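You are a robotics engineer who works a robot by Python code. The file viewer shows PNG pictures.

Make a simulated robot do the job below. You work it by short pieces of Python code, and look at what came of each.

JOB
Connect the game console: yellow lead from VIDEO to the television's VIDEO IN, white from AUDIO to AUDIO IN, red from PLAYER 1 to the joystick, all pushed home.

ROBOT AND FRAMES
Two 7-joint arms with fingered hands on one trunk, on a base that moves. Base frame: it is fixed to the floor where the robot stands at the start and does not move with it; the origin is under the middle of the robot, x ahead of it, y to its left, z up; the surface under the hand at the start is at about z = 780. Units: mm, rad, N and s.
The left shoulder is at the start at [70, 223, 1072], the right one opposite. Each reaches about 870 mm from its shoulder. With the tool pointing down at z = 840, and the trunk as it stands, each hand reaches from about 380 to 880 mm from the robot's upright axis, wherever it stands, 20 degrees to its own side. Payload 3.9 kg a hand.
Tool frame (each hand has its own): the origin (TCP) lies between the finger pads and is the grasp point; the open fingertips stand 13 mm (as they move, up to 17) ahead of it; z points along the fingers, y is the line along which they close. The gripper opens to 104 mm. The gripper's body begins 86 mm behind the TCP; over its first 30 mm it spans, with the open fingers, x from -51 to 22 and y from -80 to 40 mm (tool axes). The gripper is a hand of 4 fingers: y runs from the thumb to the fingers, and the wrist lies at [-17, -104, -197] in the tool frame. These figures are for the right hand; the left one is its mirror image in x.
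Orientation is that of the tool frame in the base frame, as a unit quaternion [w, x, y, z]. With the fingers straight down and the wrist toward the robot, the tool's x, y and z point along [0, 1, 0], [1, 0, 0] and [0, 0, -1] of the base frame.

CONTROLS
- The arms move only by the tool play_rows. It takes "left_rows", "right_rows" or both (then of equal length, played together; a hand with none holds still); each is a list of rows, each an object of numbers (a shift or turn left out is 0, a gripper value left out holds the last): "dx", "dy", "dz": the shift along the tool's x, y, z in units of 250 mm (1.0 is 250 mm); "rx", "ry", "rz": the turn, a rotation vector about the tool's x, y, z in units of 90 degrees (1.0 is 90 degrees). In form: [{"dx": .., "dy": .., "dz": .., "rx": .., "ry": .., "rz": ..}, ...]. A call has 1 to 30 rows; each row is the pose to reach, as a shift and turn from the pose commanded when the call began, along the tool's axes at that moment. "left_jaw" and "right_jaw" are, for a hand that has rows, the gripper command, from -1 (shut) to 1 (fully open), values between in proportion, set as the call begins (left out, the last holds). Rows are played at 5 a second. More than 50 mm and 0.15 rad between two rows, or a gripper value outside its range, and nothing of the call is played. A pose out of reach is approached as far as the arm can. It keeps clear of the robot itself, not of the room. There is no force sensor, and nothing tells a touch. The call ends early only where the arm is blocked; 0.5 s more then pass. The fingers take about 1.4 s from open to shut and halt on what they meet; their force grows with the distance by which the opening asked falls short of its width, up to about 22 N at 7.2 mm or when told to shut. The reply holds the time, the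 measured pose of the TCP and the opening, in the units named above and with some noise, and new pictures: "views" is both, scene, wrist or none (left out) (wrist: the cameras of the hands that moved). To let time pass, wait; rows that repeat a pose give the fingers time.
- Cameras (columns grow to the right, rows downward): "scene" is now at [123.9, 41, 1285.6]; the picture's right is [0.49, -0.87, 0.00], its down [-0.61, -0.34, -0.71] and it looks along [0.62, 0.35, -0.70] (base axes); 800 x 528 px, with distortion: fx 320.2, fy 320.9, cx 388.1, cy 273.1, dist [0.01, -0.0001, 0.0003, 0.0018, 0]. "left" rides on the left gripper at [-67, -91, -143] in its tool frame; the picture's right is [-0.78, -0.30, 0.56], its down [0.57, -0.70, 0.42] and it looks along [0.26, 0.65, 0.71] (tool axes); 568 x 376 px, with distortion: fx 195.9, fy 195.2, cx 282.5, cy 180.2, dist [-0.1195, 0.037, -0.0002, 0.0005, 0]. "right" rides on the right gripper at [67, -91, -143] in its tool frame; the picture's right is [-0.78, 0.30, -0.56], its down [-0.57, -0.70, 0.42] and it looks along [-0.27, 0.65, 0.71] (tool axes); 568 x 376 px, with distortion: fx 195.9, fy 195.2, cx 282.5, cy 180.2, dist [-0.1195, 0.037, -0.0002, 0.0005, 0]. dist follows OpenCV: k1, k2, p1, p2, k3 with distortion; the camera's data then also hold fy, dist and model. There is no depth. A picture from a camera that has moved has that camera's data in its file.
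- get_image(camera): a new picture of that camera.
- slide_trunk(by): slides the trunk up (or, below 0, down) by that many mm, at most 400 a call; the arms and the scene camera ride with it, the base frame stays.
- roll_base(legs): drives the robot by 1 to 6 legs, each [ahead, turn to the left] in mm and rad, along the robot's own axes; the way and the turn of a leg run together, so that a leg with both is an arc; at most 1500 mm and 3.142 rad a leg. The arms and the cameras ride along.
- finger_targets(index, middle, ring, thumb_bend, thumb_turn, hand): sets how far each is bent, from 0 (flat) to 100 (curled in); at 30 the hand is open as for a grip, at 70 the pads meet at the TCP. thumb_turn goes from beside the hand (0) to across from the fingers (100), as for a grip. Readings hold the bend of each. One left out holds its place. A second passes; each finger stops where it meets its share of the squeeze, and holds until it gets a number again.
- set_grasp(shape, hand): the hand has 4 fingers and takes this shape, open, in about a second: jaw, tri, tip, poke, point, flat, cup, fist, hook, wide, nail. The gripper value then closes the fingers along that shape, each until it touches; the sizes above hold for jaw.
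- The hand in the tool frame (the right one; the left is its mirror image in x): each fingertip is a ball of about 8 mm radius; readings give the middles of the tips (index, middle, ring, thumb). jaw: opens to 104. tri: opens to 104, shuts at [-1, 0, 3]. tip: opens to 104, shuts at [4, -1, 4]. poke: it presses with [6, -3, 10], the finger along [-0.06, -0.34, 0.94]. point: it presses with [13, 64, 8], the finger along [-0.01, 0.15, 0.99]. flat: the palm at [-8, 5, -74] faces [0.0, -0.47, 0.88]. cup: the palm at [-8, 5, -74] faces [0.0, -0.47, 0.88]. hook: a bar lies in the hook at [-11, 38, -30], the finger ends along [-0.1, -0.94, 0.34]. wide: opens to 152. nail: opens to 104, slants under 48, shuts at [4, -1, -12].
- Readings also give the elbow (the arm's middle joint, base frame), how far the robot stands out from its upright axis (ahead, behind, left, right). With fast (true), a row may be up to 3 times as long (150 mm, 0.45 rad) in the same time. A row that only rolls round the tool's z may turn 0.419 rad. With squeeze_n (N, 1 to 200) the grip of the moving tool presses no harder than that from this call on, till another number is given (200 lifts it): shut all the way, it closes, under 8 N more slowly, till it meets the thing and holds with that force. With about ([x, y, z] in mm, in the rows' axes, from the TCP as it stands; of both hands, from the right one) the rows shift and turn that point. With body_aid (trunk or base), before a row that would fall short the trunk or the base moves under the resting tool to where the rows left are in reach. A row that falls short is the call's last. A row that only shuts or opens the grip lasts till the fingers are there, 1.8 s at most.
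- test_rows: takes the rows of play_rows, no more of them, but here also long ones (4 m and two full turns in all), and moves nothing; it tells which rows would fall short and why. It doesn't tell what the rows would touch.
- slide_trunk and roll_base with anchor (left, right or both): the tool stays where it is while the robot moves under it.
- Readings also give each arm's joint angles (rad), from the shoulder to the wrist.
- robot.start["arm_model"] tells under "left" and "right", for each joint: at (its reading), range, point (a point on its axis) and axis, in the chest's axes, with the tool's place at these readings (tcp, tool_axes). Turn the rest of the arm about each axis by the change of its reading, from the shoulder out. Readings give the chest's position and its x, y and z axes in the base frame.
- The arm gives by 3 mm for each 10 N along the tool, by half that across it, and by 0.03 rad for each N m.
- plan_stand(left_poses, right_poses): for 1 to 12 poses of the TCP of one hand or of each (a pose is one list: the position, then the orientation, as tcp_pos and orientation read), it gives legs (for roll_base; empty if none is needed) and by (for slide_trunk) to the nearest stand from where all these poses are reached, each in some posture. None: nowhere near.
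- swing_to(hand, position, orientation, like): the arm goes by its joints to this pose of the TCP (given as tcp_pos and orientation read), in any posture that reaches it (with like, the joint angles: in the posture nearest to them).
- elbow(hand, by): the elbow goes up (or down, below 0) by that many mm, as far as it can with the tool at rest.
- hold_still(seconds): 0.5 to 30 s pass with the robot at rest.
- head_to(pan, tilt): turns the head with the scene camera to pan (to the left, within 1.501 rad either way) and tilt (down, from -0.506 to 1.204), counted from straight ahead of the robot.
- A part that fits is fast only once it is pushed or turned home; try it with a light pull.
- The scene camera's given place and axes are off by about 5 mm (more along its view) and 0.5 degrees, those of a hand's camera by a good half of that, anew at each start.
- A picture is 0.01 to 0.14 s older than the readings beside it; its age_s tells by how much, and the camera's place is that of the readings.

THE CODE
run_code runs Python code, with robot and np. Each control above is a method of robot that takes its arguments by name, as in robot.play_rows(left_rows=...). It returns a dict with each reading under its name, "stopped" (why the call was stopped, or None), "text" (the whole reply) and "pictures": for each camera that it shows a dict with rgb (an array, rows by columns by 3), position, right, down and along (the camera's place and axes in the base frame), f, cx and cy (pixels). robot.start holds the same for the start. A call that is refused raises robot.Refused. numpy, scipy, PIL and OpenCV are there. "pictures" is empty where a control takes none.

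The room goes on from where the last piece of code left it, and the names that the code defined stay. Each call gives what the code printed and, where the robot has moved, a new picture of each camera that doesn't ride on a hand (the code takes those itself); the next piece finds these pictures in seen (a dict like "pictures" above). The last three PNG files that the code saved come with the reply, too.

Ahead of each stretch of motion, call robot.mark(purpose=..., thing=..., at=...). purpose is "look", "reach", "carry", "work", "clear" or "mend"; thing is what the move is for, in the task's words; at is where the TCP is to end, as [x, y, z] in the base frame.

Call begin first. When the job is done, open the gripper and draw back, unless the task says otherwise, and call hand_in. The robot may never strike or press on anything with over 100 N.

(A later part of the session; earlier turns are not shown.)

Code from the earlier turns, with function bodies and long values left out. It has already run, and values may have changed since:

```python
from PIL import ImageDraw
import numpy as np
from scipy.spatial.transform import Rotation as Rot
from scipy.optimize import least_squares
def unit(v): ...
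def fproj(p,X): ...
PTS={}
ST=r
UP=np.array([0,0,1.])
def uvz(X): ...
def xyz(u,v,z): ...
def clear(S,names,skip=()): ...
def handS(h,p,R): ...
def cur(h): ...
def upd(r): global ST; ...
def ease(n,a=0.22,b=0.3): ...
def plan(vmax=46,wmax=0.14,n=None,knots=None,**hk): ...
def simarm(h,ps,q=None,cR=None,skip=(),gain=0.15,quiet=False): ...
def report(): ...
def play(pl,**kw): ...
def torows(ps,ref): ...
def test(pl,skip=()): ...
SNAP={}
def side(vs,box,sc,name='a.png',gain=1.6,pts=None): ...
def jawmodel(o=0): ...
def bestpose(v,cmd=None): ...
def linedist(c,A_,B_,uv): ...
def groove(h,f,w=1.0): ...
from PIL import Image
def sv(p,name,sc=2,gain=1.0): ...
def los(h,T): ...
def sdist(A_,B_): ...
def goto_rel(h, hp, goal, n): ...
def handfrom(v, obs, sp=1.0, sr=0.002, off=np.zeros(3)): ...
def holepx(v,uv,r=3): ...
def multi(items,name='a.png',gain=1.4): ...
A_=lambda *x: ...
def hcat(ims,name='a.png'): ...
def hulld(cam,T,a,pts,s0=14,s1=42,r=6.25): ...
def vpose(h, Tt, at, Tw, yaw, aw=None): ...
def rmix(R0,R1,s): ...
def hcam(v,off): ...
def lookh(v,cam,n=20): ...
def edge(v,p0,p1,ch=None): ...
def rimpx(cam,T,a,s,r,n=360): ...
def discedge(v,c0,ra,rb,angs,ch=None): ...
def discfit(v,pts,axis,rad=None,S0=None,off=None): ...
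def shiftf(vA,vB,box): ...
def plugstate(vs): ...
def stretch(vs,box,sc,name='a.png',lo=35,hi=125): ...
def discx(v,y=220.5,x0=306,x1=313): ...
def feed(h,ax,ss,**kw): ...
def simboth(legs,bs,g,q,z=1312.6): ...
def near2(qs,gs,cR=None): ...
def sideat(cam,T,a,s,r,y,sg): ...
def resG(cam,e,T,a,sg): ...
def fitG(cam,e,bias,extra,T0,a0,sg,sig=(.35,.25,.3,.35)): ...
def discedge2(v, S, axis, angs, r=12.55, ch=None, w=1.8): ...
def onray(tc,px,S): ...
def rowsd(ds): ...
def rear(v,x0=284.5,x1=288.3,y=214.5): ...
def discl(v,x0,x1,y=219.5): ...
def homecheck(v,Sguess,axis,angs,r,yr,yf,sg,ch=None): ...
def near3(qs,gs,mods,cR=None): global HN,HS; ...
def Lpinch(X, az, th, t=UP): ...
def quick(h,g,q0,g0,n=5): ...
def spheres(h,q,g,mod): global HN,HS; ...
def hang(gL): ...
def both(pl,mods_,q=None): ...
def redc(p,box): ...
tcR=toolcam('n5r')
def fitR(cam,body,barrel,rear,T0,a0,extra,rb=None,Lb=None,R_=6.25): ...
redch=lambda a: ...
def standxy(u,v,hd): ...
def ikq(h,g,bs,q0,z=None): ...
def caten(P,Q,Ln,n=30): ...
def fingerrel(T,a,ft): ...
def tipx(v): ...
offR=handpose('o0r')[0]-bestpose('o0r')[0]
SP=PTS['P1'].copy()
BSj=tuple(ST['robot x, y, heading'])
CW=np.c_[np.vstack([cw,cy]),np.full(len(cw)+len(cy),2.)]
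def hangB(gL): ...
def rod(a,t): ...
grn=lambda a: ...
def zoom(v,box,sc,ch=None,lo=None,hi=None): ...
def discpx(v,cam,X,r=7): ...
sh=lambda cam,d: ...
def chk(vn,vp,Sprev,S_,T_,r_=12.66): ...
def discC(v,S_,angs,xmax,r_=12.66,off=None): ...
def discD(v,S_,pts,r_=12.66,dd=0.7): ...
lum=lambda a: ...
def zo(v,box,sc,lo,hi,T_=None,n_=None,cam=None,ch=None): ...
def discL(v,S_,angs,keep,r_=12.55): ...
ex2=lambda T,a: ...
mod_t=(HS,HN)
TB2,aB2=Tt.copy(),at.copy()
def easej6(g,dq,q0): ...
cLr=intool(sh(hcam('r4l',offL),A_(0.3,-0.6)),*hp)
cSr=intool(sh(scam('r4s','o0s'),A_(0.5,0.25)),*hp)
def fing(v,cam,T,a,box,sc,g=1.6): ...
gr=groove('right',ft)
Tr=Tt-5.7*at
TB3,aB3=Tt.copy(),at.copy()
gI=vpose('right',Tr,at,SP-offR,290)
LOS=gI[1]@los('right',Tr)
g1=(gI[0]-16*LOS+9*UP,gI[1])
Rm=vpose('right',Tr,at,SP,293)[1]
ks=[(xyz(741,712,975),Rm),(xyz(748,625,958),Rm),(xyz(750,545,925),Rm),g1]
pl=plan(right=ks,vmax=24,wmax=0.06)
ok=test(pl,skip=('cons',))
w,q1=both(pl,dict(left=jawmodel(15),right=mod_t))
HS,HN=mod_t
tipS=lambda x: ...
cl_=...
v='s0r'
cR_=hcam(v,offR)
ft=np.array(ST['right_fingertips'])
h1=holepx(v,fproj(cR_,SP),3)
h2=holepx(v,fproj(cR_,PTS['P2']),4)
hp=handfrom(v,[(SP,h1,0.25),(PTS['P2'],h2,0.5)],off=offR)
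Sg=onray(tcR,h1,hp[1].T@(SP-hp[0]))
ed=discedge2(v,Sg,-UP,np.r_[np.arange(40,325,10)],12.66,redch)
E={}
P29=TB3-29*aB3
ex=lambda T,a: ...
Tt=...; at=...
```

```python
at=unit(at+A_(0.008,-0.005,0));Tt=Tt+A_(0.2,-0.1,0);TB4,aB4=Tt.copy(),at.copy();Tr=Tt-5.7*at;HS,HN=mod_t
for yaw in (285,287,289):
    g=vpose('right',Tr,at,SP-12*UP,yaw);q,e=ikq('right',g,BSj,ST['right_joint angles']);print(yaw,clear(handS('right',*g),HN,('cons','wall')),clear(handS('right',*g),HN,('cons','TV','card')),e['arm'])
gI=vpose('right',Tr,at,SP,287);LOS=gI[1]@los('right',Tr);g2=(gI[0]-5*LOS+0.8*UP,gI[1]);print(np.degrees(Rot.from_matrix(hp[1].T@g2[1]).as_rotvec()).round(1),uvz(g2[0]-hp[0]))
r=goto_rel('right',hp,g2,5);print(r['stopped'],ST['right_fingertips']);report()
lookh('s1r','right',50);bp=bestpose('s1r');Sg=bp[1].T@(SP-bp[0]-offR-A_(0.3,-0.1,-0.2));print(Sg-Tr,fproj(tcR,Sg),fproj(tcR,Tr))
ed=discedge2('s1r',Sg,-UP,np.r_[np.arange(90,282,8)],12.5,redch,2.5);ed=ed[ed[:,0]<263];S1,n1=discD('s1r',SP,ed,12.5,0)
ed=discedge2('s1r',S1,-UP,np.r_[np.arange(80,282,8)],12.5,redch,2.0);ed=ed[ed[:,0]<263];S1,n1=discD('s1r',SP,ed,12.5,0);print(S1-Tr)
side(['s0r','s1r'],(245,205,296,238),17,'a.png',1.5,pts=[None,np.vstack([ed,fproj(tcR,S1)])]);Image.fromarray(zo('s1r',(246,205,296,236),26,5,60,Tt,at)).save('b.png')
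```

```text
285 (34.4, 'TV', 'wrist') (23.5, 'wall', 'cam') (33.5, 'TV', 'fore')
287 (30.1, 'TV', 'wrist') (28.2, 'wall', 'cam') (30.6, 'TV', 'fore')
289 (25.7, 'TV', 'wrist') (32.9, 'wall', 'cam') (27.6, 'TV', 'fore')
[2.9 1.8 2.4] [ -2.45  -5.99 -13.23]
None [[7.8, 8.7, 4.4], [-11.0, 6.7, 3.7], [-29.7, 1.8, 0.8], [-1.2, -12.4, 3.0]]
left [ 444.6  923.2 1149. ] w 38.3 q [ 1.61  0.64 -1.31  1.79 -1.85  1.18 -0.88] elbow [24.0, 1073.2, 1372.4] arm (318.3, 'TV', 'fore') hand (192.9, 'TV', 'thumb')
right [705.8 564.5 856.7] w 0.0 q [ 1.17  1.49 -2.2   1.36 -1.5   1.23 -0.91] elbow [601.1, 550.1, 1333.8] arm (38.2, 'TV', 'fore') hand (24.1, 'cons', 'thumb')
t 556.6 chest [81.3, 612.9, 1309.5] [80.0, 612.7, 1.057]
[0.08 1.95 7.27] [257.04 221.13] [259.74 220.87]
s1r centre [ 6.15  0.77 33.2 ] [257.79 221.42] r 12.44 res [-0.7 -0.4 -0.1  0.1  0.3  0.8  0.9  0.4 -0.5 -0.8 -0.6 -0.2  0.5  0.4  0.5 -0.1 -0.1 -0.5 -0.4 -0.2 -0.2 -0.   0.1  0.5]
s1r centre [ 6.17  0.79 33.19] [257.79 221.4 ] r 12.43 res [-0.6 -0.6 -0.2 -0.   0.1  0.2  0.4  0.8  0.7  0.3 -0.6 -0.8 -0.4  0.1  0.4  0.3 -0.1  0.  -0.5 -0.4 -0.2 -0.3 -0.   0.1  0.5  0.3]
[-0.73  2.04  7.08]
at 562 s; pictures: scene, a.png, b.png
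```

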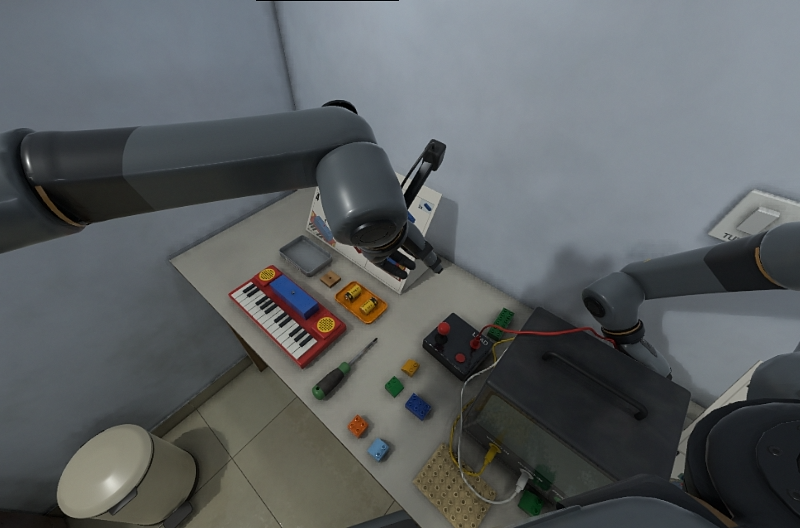

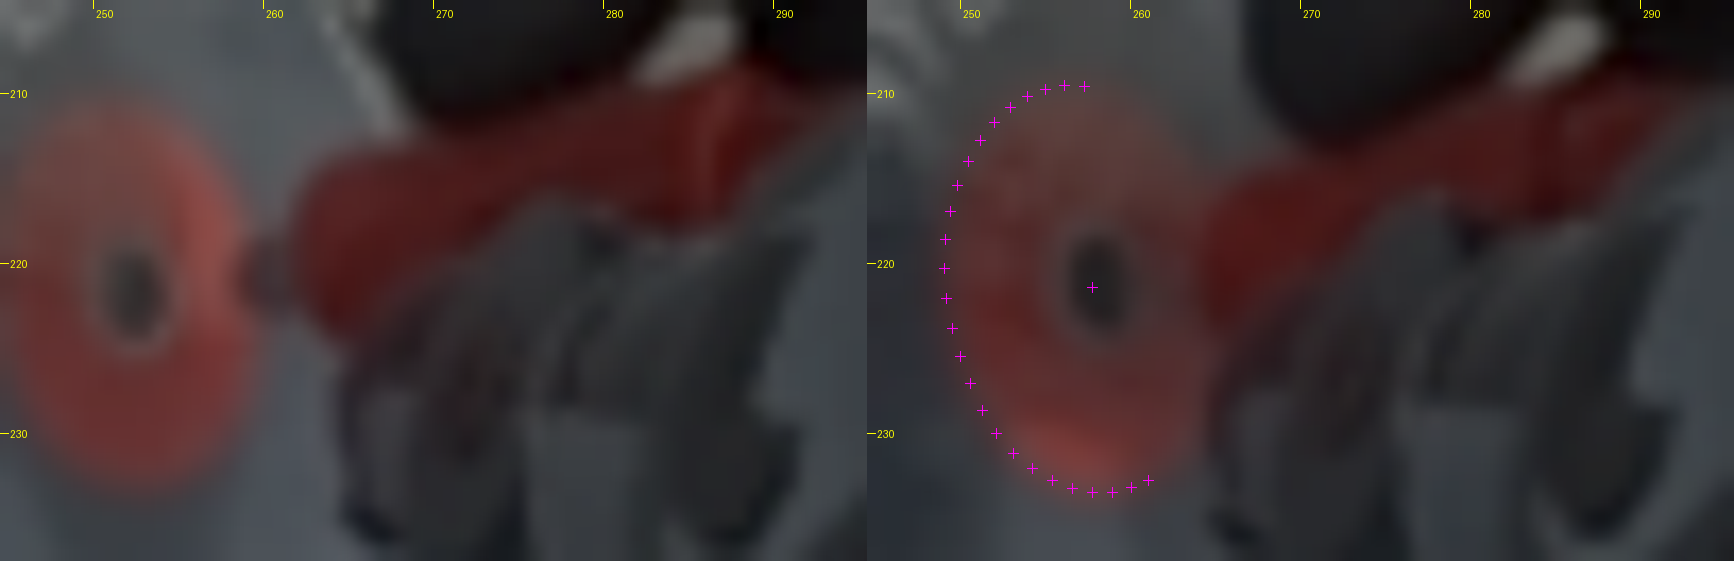

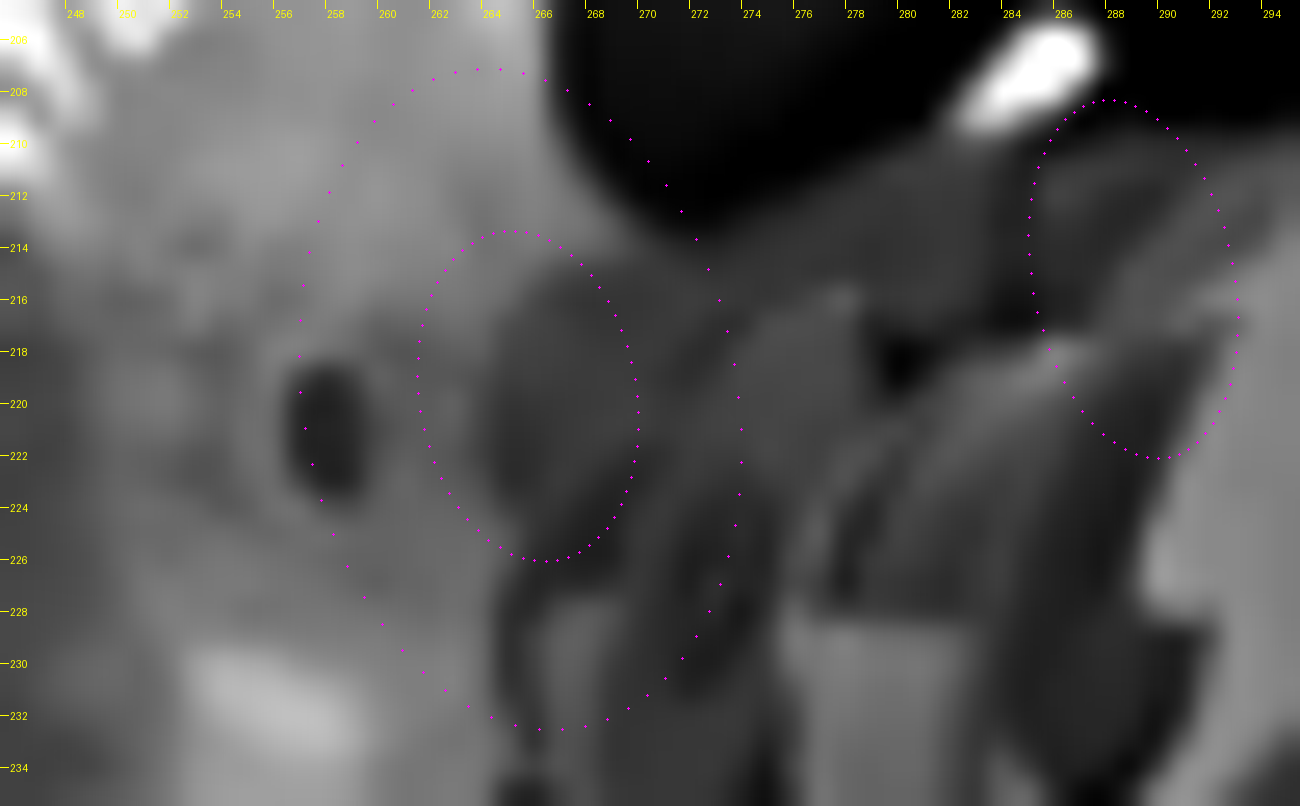

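```python
lookh('s2r','right',60);lookh('s2l','left',20);lookh('s2s','scene',20);print(robot.get_image(camera='right')['text'][:200])
Image.fromarray(np.vstack([zo(v,(250,205,296,232),28,8,40) for v in('s1r','s2r')])).save('a.png')
hcat([np.array(Image.fromarray((255*(SNAP[v]['f'][290:376,400:510]/255)**.7).astype(np.uint8)).resize((880,688),Image.BICUBIC)) for v in('s0l','s2l')],'b.png')
hcat([np.array(Image.fromarray((255*(SNAP[v]['f'][290:400,540:690]/255)**.6).astype(np.uint8)).resize((900,660),Image.BICUBIC)) for v in('s0s','s2s')],'c.png')
```

```text
taken
at 562 s; pictures: a.png, b.png, c.png
```

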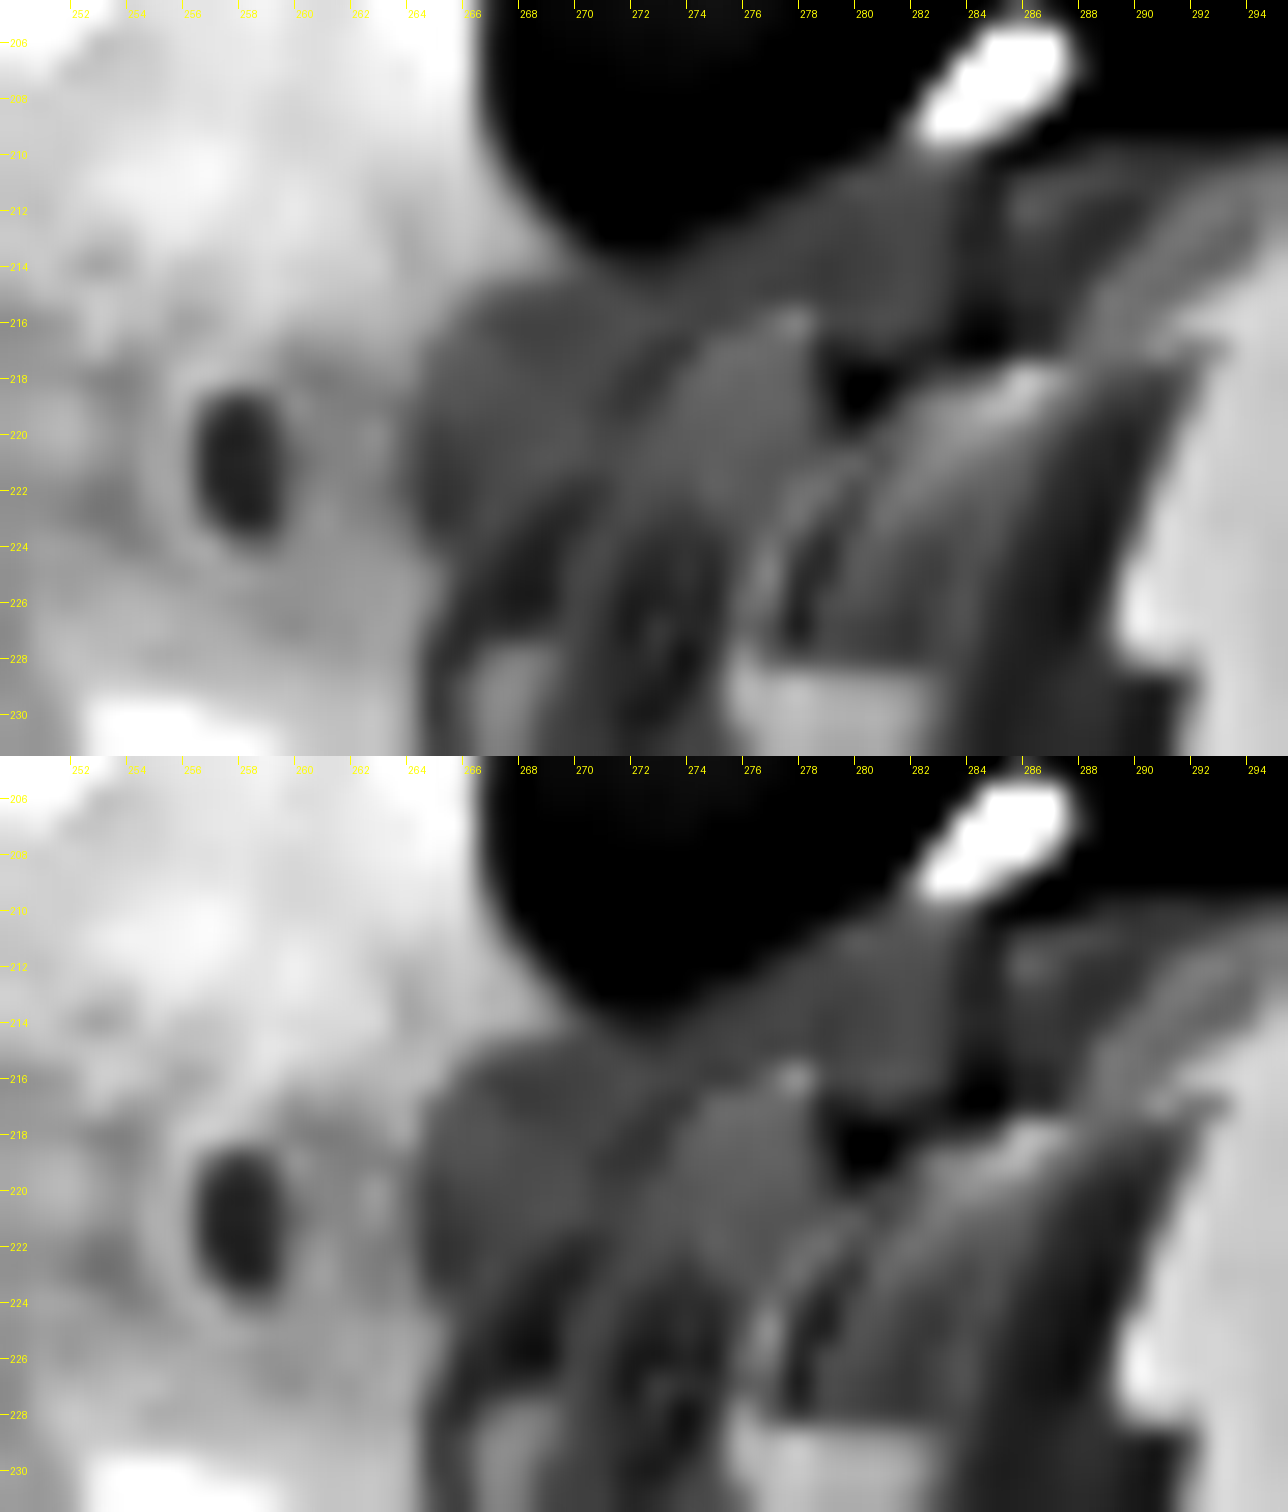

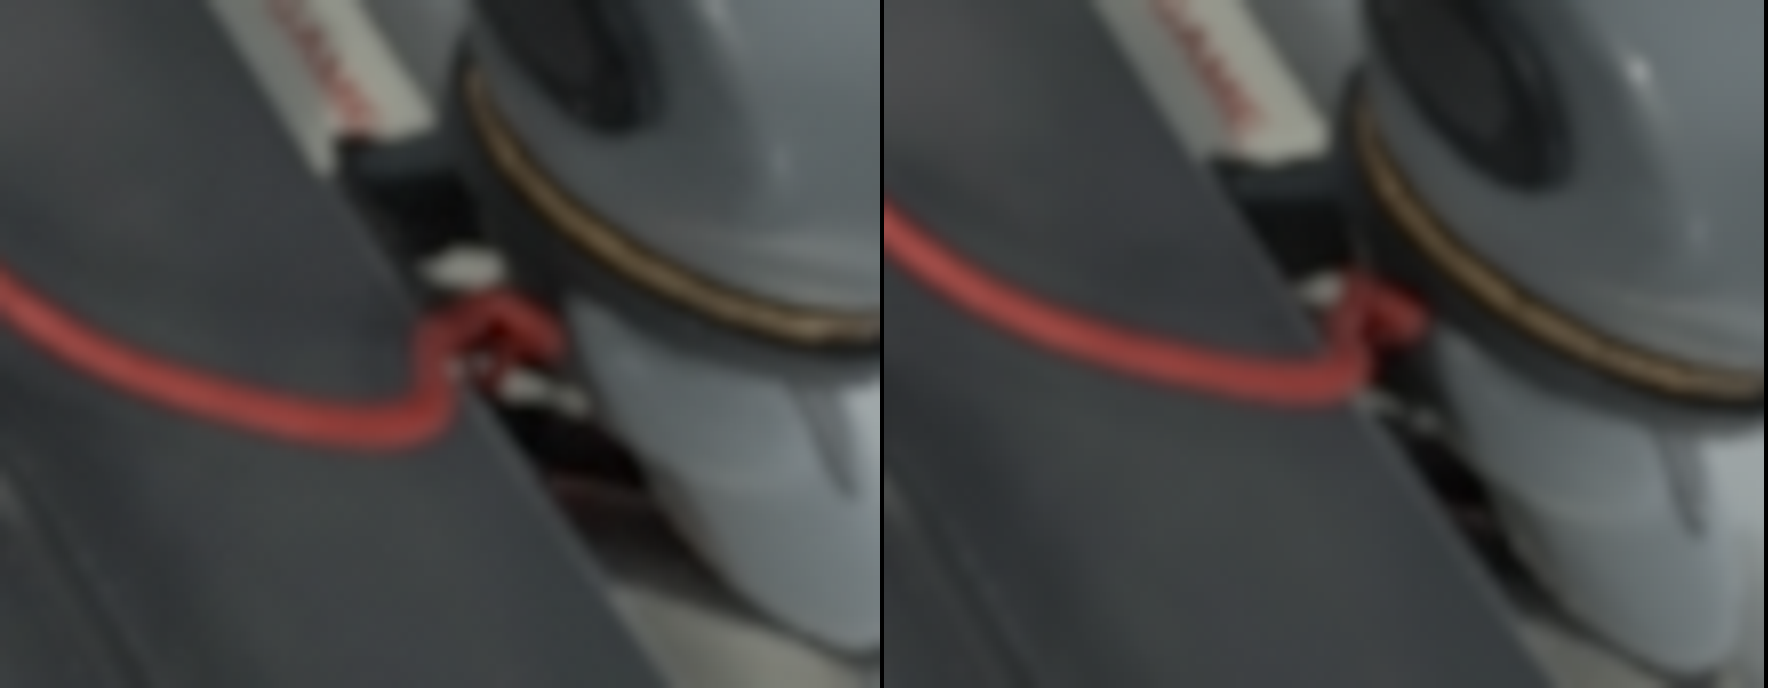

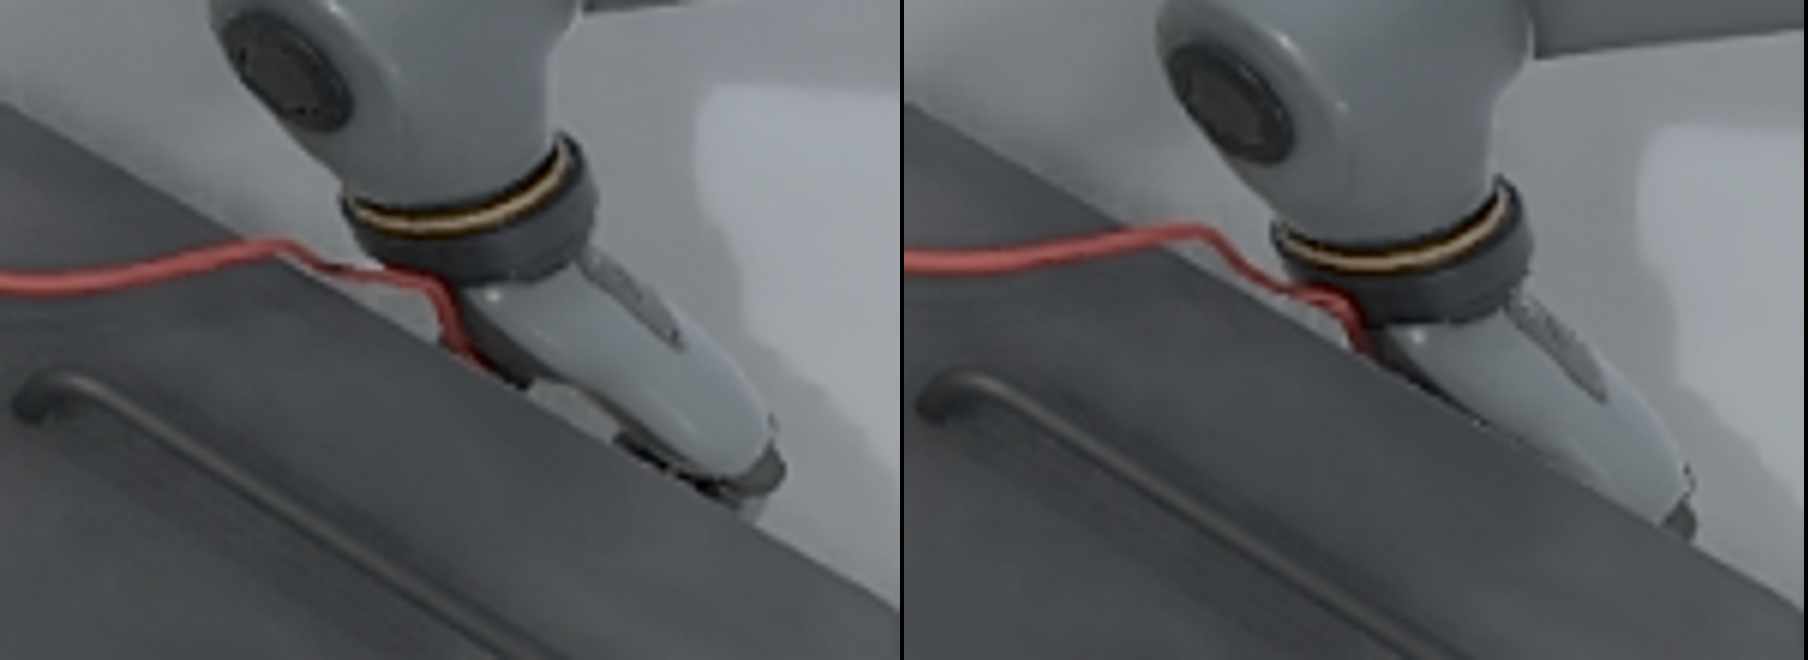

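```python
v='s2r';lookh(v,'right',100);ft=np.array(ST['right_fingertips'])
r=robot.get_image(camera='right');print({k:r.get(k) for k in('time','right_fingertips')})
E={}
E['front']=edge(v,(262.3,217),(267,217),lum);E['front1']=edge(v,(262,220.3),(266.5,220.3),lum);E['front2']=edge(v,(262.3,223.5),(266.5,223.5),lum);E['frontc']=edge(v,(264,213.5),(267.5,217),lum)
E['top268']=edge(v,(268,212),(268,216.5),lum);E['top283']=edge(v,(283,207.5),(283,212),lum)
print({k:E[k].round(2).tolist() for k in E});print(lum(SNAP[v]['f'])[210:218,281:288].round(0));print(redch(SNAP[v]['f'])[216:227,254:267].round(0));print(lum(SNAP[v]['f'])[216:227,254:267].round(0))
P29=TB4-29*aB4;gr=groove('right',ft)
def fitB(cam,body,T0,a0,extra):
    e1=unit(np.cross(a0,[0,1,0]));e2=np.cross(a0,e1);un=lambda x:(x[:3],unit(a0+x[3]*e1+x[4]*e2))
    s=least_squares(lambda x:np.r_[hulld(cam,*un(x),body)/0.25,extra(*un(x))],np.r_[T0,0,0],x_scale=[1,1,1,.02,.02]);T,a=un(s.x)
    print(T.round(2),a.round(3),'th',np.degrees(np.arctan2(a[2],a[0])).round(1),'res',s.fun.round(1),'sd',(np.sqrt(np.diag(np.linalg.inv(s.jac.T@s.jac)))*[1,1,1,57,57]).round(1));return T,a
ex=lambda T,a:np.r_[(T-29*a-P29)/0.8,(sideat(tcR,T,a,42.3,6.25,214,-1)-283.3)/0.4,gr(T,a)[:3]]
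Tt,at=fitB(tcR,list(E.values()),TB4+A_(-5,2,1),unit(aB4+A_(-0.18,0.1,0)),ex);fingerrel(Tt,at,ft);Tr=Tt-5.7*at
bp=bestpose(v);print('tip',Tr.round(1),fproj(tcR,Tr).round(1),'plug direction',uvz(bp[1]@at).round(3),'tip from socket',uvz(bp[1]@(Tr-S1)).round(1))
im=Image.fromarray(zo(v,(250,205,296,232),28,8,40,Tt,at));d_=ImageDraw.Draw(im)
for p in (rimpx(tcR,Tt,at,5.7,2.7,30)-[250,205]+.5)*28: d_.ellipse([p[0]-1.5,p[1]-1.5,p[0]+1.5,p[1]+1.5],fill=(0,255,255))
Image.fromarray(np.vstack([np.array(im),zoom(v,(250,205,296,232),28,redch)])).save('a.png')
HS,HN=mod_t
for yaw in range(266,292,4):
    g=vpose('right',Tr,at,SP-12*UP,yaw);q,e=ikq('right',g,BSj,ST['right_joint angles']);print(yaw,clear(handS('right',*g),HN,('cons','wall')),clear(handS('right',*g),HN,('cons','TV','card')),e['arm'],np.degrees(Rot.from_matrix(bp[1].T@g[1]).magnitude()).round(1))
```

```text
{'time': None, 'right_fingertips': None}
{'front': [264.64, 217.0], 'front1': [263.98, 220.3], 'front2': [264.57, 223.5], 'frontc': [266.06, 215.56], 'top268': [268.0, 214.61], 'top283': [283.0, 207.85]}
[[15. 20. 24. 21. 11.  7.  7.]
 [18. 19. 19. 15. 12. 16. 16.]
 [18. 18. 17. 14. 13. 20. 18.]
 [17. 18. 17. 13. 13. 16. 16.]
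 [17. 18. 16. 14. 13. 15. 15.]
 [17. 18. 16. 12. 12. 14. 15.]
 [18. 18. 16. 10.  9. 12. 13.]
 [15. 13. 12.  8.  8. 14. 15.]]
[[27. 26. 26. 25. 24. 24. 24. 24. 23. 22. 21. 21. 24.]
 [28. 26. 24. 22. 20. 21. 23. 24. 24. 24. 26. 29. 32.]
 [28. 25. 20. 15. 13. 15. 19. 23. 25. 26. 28. 32. 35.]
 [28. 23. 16.  9.  6.  8. 14. 20. 24. 26. 29. 33. 35.]
 [28. 22. 13.  5.  2.  4. 10. 17. 21. 23. 27. 31. 34.]
 [29. 22. 12.  4.  1.  2.  8. 14. 18. 20. 24. 29. 32.]
 [31. 23. 14.  5.  1.  2.  7. 13. 16. 18. 22. 27. 29.]
 [32. 26. 17.  8.  4.  4.  9. 14. 17. 18. 21. 25. 25.]
 [34. 29. 22. 14. 10. 10. 14. 19. 21. 21. 22. 22. 20.]
 [35. 31. 26. 22. 18. 18. 21. 24. 25. 25. 24. 21. 16.]
 [36. 33. 30. 28. 26. 25. 26. 27. 28. 27. 24. 19. 13.]]
[[33. 31. 29. 31. 34. 35. 32. 32. 31. 31. 32. 30. 22.]
 [28. 29. 30. 33. 34. 31. 27. 27. 27. 29. 29. 23. 19.]
 [25. 28. 33. 33. 31. 28. 25. 24. 25. 26. 28. 20. 19.]
 [25. 28. 31. 23. 17. 20. 26. 25. 24. 25. 23. 18. 18.]
 [27. 29. 29. 16. 12. 15. 23. 25. 25. 27. 22. 16. 17.]
 [27. 30. 28. 15. 12. 14. 21. 25. 25. 26. 22. 16. 16.]
 [24. 29. 28. 15. 12. 14. 23. 27. 25. 24. 22. 15. 15.]
 [23. 28. 29. 20. 13. 15. 24. 28. 25. 24. 24. 16. 15.]
 [24. 26. 29. 29. 23. 22. 26. 27. 27. 25. 25. 20. 17.]
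 [28. 27. 28. 30. 29. 27. 27. 28. 28. 28. 28. 25. 17.]
 [30. 30. 30. 29. 28. 27. 27. 28. 29. 28. 29. 24. 15.]]
[ 2.05 -0.83 32.25] [ 0.1  -0.05  0.99] th 84.2 res [-0.  -0.5  0.2  0.   0.1  0.  -0.5  0.3 -0.8 -0.2  0.2 -0.5  0.4] sd [0.4 0.5 0.6 0.7 1. ]
index s 27.5 n -8.5 m 8.3 d 11.9
mid s 30.0 n 10.1 m 6.1 d 11.8
ring s 34.6 n 28.4 m 1.0 d 28.4
thumb s 28.9 n 0.3 m -12.9 d 12.9
tip [ 1.5 -0.6 26.6] [264.1 223.2] plug direction [-0.21 -0.08 -0.97] tip from socket [-2.7  1.1  7.7]
266 (25.3, 'TV', 'palm') (15.2, 'wall', 'cam') (33.0, 'TV', 'fore') 23.9
270 (22.9, 'TV', 'wrist') (22.3, 'wall', 'cam') (25.1, 'TV', 'fore') 20.6
274 (15.1, 'TV', 'wrist') (29.8, 'wall', 'cam') (17.3, 'TV', 'fore') 17.7
278 (7.4, 'TV', 'wrist') (37.6, 'wall', 'cam') (9.4, 'TV', 'fore') 15.3
282 (-0.3, 'TV', 'wrist') (39.1, 'card', 'ring') (1.7, 'TV', 'fore') 13.6
286 (-7.8, 'TV', 'wrist') (37.2, 'card', 'ring') (-5.9, 'TV', 'fore') 13.0
290 (-15.1, 'TV', 'wrist') (35.6, 'card', 'ring') (-13.2, 'TV', 'fore') 13.6
at 562 s; pictures: a.png
```

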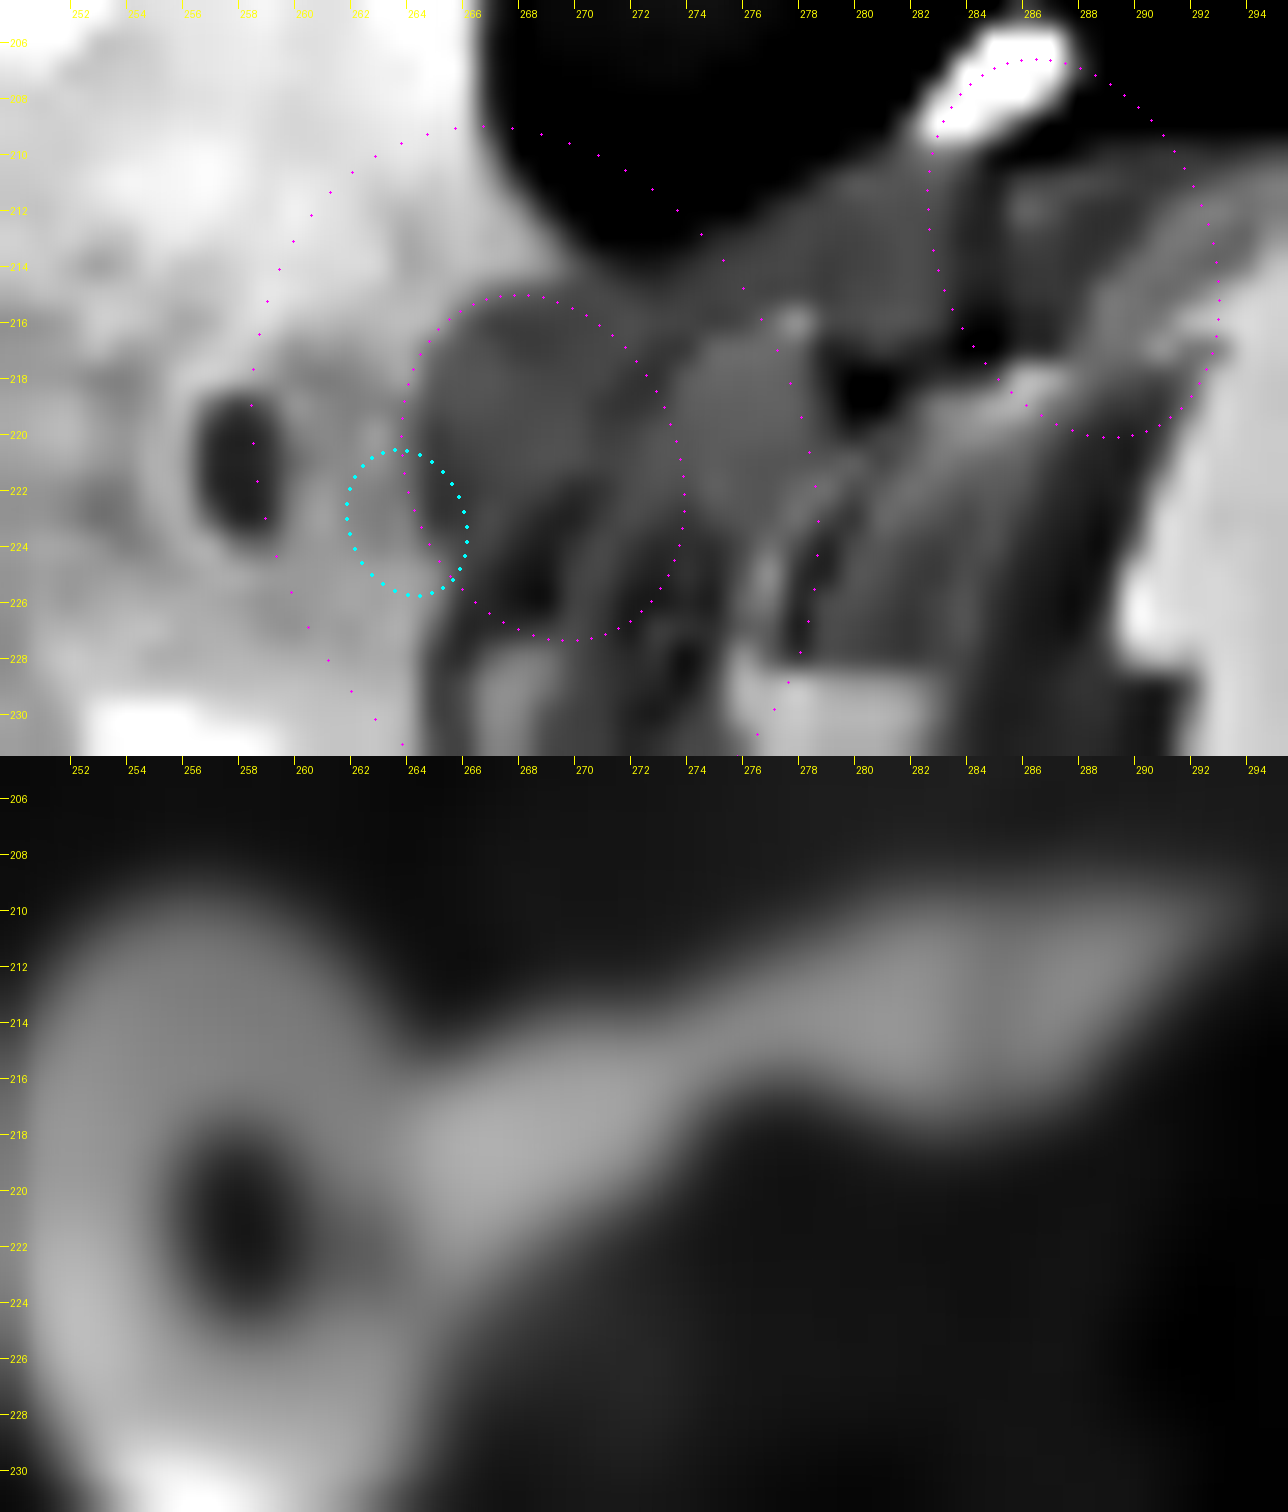

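```python
E['top283']=edge(v,(283.5,208.6),(283.5,212),lum);print(E['top283'])
ex=lambda T,a:np.r_[(T-29*a-P29)/0.8,(sideat(tcR,T,a,42.3,6.25,214,-1)-283.3)/0.4,gr(T,a)[:3],(fproj(tcR,T-5.7*a)[1]-222.4)/0.5]
Tt,at=fitB(tcR,list(E.values()),Tt,at,ex);fingerrel(Tt,at,ft);Tr=Tt-5.7*at;TB5,aB5=Tt.copy(),at.copy();print(Tr.round(1),fproj(tcR,Tr).round(1))
cR_=hcam(v,offR);h1=holepx(v,(258,221.2),3);h2=holepx(v,fproj(cR_,PTS['P2']),4);hp=handfrom(v,[(SP,h1,0.25),(PTS['P2'],h2,0.5)],off=offR);print(h1,h2)
HS,HN=mod_t
for yaw in (268,270,272,274):
    g=vpose('right',Tr,at,SP-12*UP,yaw);q,e=ikq('right',g,BSj,ST['right_joint angles']);print(yaw,clear(handS('right',*g),HN,('cons','wall')),clear(handS('right',*g),HN,('cons','TV','card')),e['arm'])
gI=vpose('right',Tr,at,SP,271);LOS=gI[1]@los('right',Tr);g2=(gI[0]-5*LOS+3*UP,gI[1])
tip0=hp[0]+hp[1]@Tr;tip1=g2[0]+g2[1]@Tr;ps=[]
for s in ease(7): R_=rmix(hp[1],g2[1],s);ps.append((tip0+s*(tip1-tip0)-R_@Tr,R_))
qq=simarm('right',[(p-offR,R_) for p,R_ in ps],skip=('cons',));cl_=[clear(handS('right',*x),HN,('cons',)) for x in ps];print(cl_,uvz(tip0-SP).round(1),uvz(tip1-SP).round(1))
rows=torows(ps,hp);tr=robot.test_rows(right_rows=rows);print(tr['text'][:200])
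if min(x[0] for x in cl_)>18 and 'every row' in tr['text']:
    robot.mark(purpose='carry',thing="red lead to the console's PLAYER 1",at=[float(x) for x in g2[0].round()])
    r=upd(robot.play_rows(right_rows=rows));print(r['stopped'],ST['right_fingertips']);report()
    lookh('s3r','right',60);lookh('s3s','scene',8)
    Image.fromarray(np.vstack([zo('s3r',(246,205,296,236),26,5,None,Tt,at),zoom('s3r',(246,205,296,236),26,redch)])).save('a.png');multi([('s3s',(540,260,700,400),6,None)],'b.png',1.5)
```

```text
[283.5  209.51]
[ 2.57  0.32 32.44] [0.14 0.01 0.99] th 82.0 res [ 0.1 -0.3  0.2 -0.4  0.1 -0.2 -1.2 -0.3 -0.4 -0.2  0.9 -0.6 -0.1  0. ] sd [0.4 0.5 0.6 0.7 1. ]
index s 26.9 n -9.1 m 8.7 d 12.6
mid s 30.3 n 9.4 m 6.7 d 11.6
ring s 35.8 n 27.5 m 1.9 d 27.6
thumb s 29.8 n -0.4 m -12.4 d 12.4
[ 1.8  0.2 26.8] [264.  222.4]
handfrom [ 1.   0.2 -1.1] [-0.2 -0.2 -0.7] res [ 0.1  0.6 -0.7 -1.2]
[258.12 221.27] [222.53 267.28]
268 (29.7, 'TV', 'palm') (12.9, 'wall', 'cam') (37.9, 'TV', 'fore')
270 (30.4, 'TV', 'palm') (16.1, 'wall', 'cam') (34.5, 'TV', 'fore')
272 (28.9, 'TV', 'wrist') (19.5, 'wall', 'cam') (31.0, 'TV', 'fore')
274 (25.4, 'TV', 'wrist') (23.0, 'wall', 'cam') (27.5, 'TV', 'fore')
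right 7 rows hand (16.9, 'wall', 'cam', 6) arm (38.2, 'TV', 'fore', 0) marg (0.36, 3, 0) self 222.3 q [ 1.16  1.58 -2.19  1.43 -1.45  1.13 -0.65] elbow [ 600.  523. 1346.]
[(23.2, 'wall', 'cam'), (20.8, 'wall', 'cam'), (18.8, 'wall', 'cam'), (17.3, 'wall', 'cam'), (16.3, 'wall', 'cam'), (15.8, 'wall', 'cam'), (15.7, 'wall', 'cam')] [-2.2  0.3  6.9] [2.1 2.2 6.9]
every row is in reach
right fingertips at the last pose, as now bent (base frame): [[714.0, 554.0, 850.0], [696.0, 554.0, 853.0], [677.0, 557.0, 860.0], [705.0, 574.0, 853.0]]
at 562 s; pictures: scene
```

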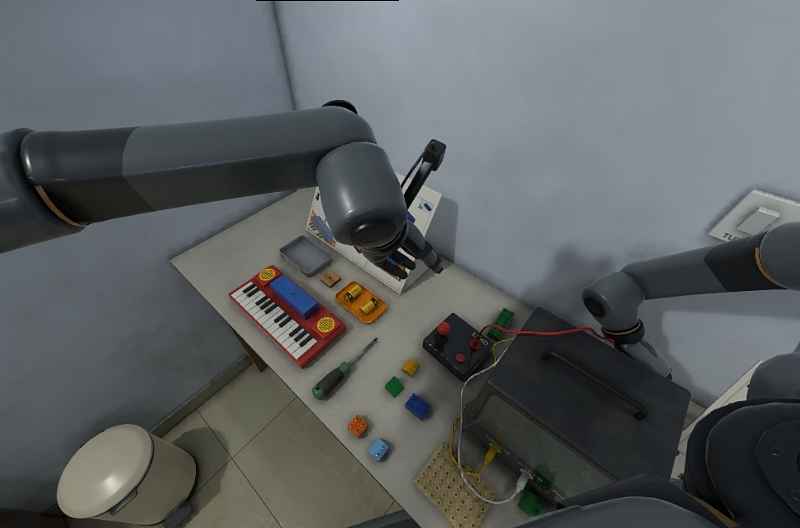

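```python
gI=vpose('right',Tr,at,SP,275);LOS=gI[1]@los('right',Tr);g2=(gI[0]-5*LOS+3*UP,gI[1]);HS,HN=mod_t
tip1=g2[0]+g2[1]@Tr;ps=[]
for s in ease(6): R_=rmix(hp[1],g2[1],s);ps.append((tip0+s*(tip1-tip0)-R_@Tr,R_))
qq=simarm('right',[(p-offR,R_) for p,R_ in ps],skip=('cons',));cl_=[clear(handS('right',*x),HN,('cons',)) for x in ps];print(cl_)
rows=torows(ps,hp);tr=robot.test_rows(right_rows=rows)
if min(x[0] for x in cl_)>19 and 'every row' in tr['text']:
    robot.mark(purpose='carry',thing="red lead to the console's PLAYER 1",at=[float(x) for x in g2[0].round()])
    r=upd(robot.play_rows(right_rows=rows));print(r['stopped'],ST['right_fingertips']);report()
    lookh('s3r','right',10);lookh('s3r','right',60);lookh('s3s','scene',8)
    Image.fromarray(np.vstack([zo('s3r',(246,205,296,236),26,5,None,Tt,at),zoom('s3r',(246,205,296,236),26,redch)])).save('a.png');multi([('s3s',(540,260,700,400),6,None)],'b.png',1.5)
```

```text
right 6 rows hand (23.4, 'wall', 'cam', 3) arm (33.2, 'TV', 'fore', 5) marg (0.36, 3, 0) self 222.4 q [ 1.18  1.59 -2.2   1.45 -1.5   1.12 -0.66] elbow [ 599.  522. 1348.]
[(23.8, 'wall', 'cam'), (22.8, 'wall', 'cam'), (22.3, 'wall', 'cam'), (22.2, 'wall', 'cam'), (22.6, 'wall', 'cam'), (22.8, 'wall', 'cam')]
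None [[7.8, 9.0, 4.8], [-11.0, 6.7, 3.7], [-29.7, 1.8, 0.8], [0.2, -11.8, 3.3]]
left [ 444.7  923.4 1148.9] w 38.3 q [ 1.61  0.64 -1.31  1.79 -1.85  1.18 -0.88] elbow [24.0, 1073.2, 1372.4] arm (318.3, 'TV', 'fore') hand (192.9, 'TV', 'thumb')
right [706.8 563.  855. ] w 0.0 q [ 1.17  1.59 -2.19  1.45 -1.51  1.12 -0.67] elbow [598.8, 522.2, 1347.0] arm (34.0, 'TV', 'fore') hand (22.9, 'cons', 'index')
t 563.7 chest [81.3, 613.2, 1309.5] [80.0, 612.7, 1.057]
at 565 s; pictures: scene, a.png, b.png
```

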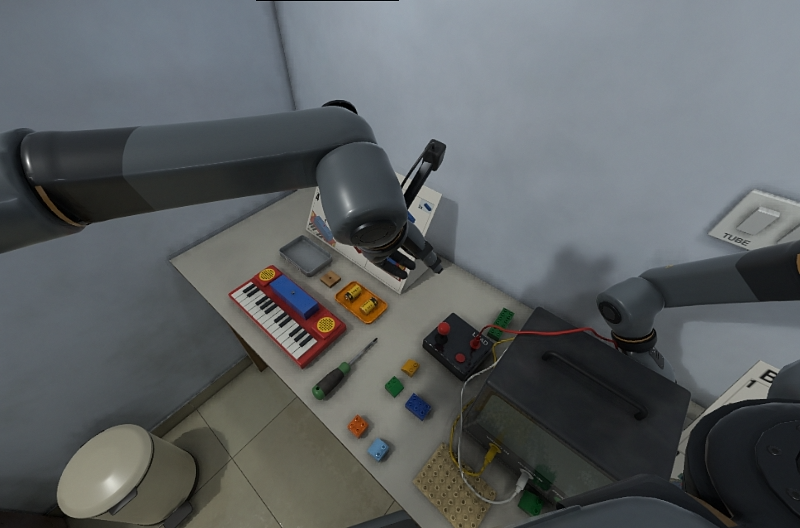

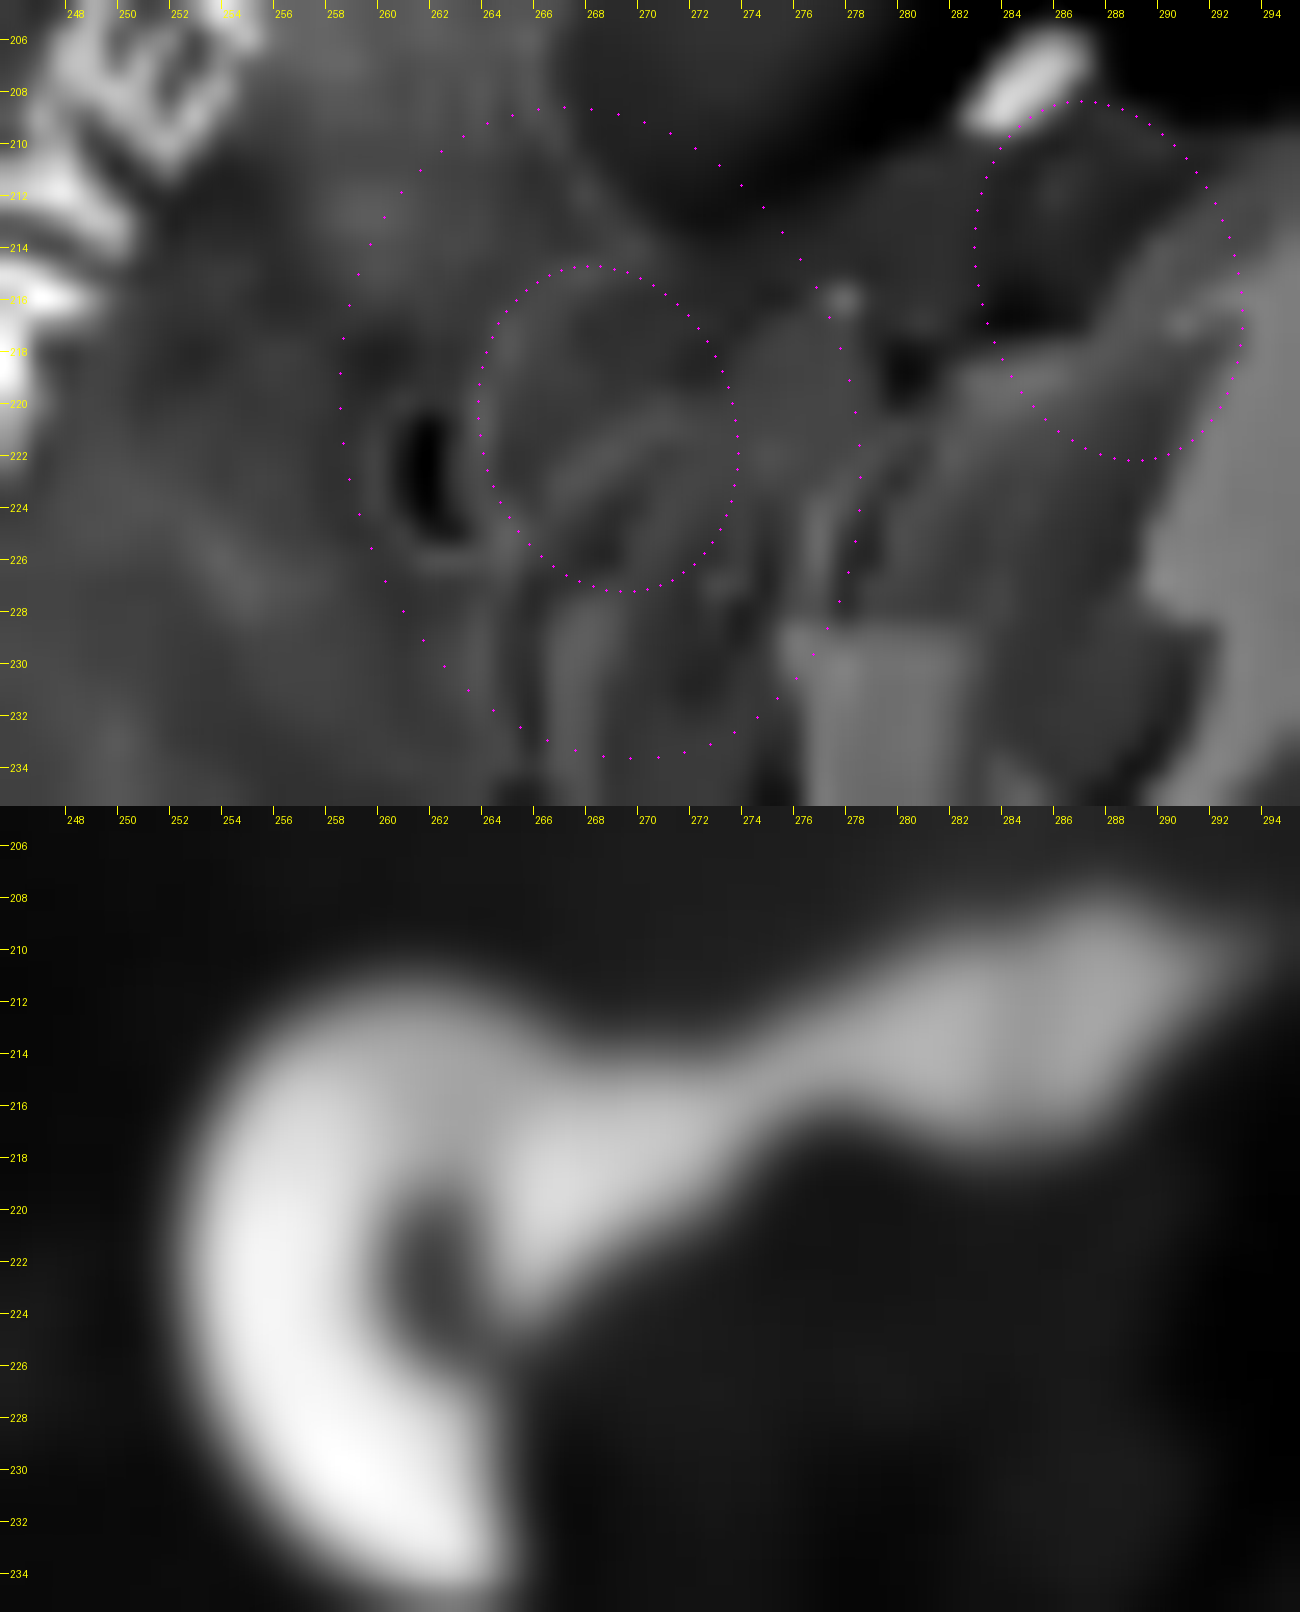

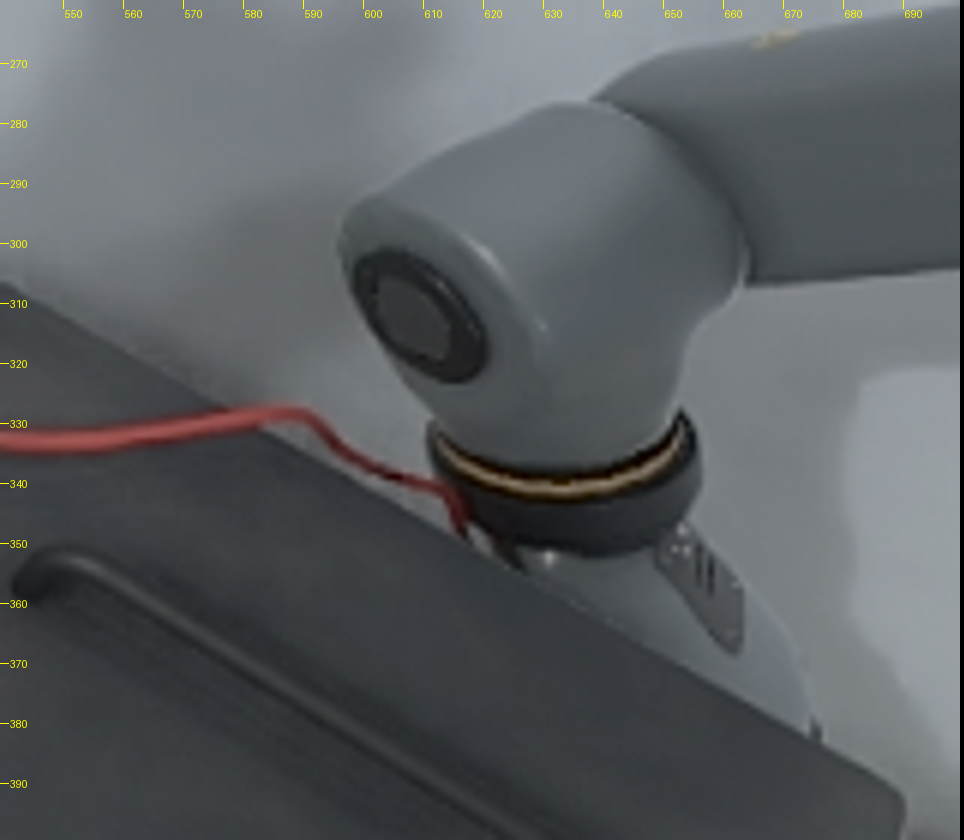

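```python
import inspect, linecache
ks=[k for k in linecache.cache if k.startswith('code')]
ks=sorted(ks,key=lambda s:int(s[4:]) if s[4:].isdigit() else -1)
v='s3r'
Image.fromarray(np.vstack([zo('s3r',(246,205,296,236),26,5,None,Tt,at),zoom('s3r',(246,205,296,236),26,redch)])).save('a.png')
Image.fromarray(np.clip(SNAP[v]['f'],0,255).astype(np.uint8)).resize((568*2,376*2),Image.BICUBIC).save('b.png')
```

```text
at 565 s; pictures: a.png, b.png
```

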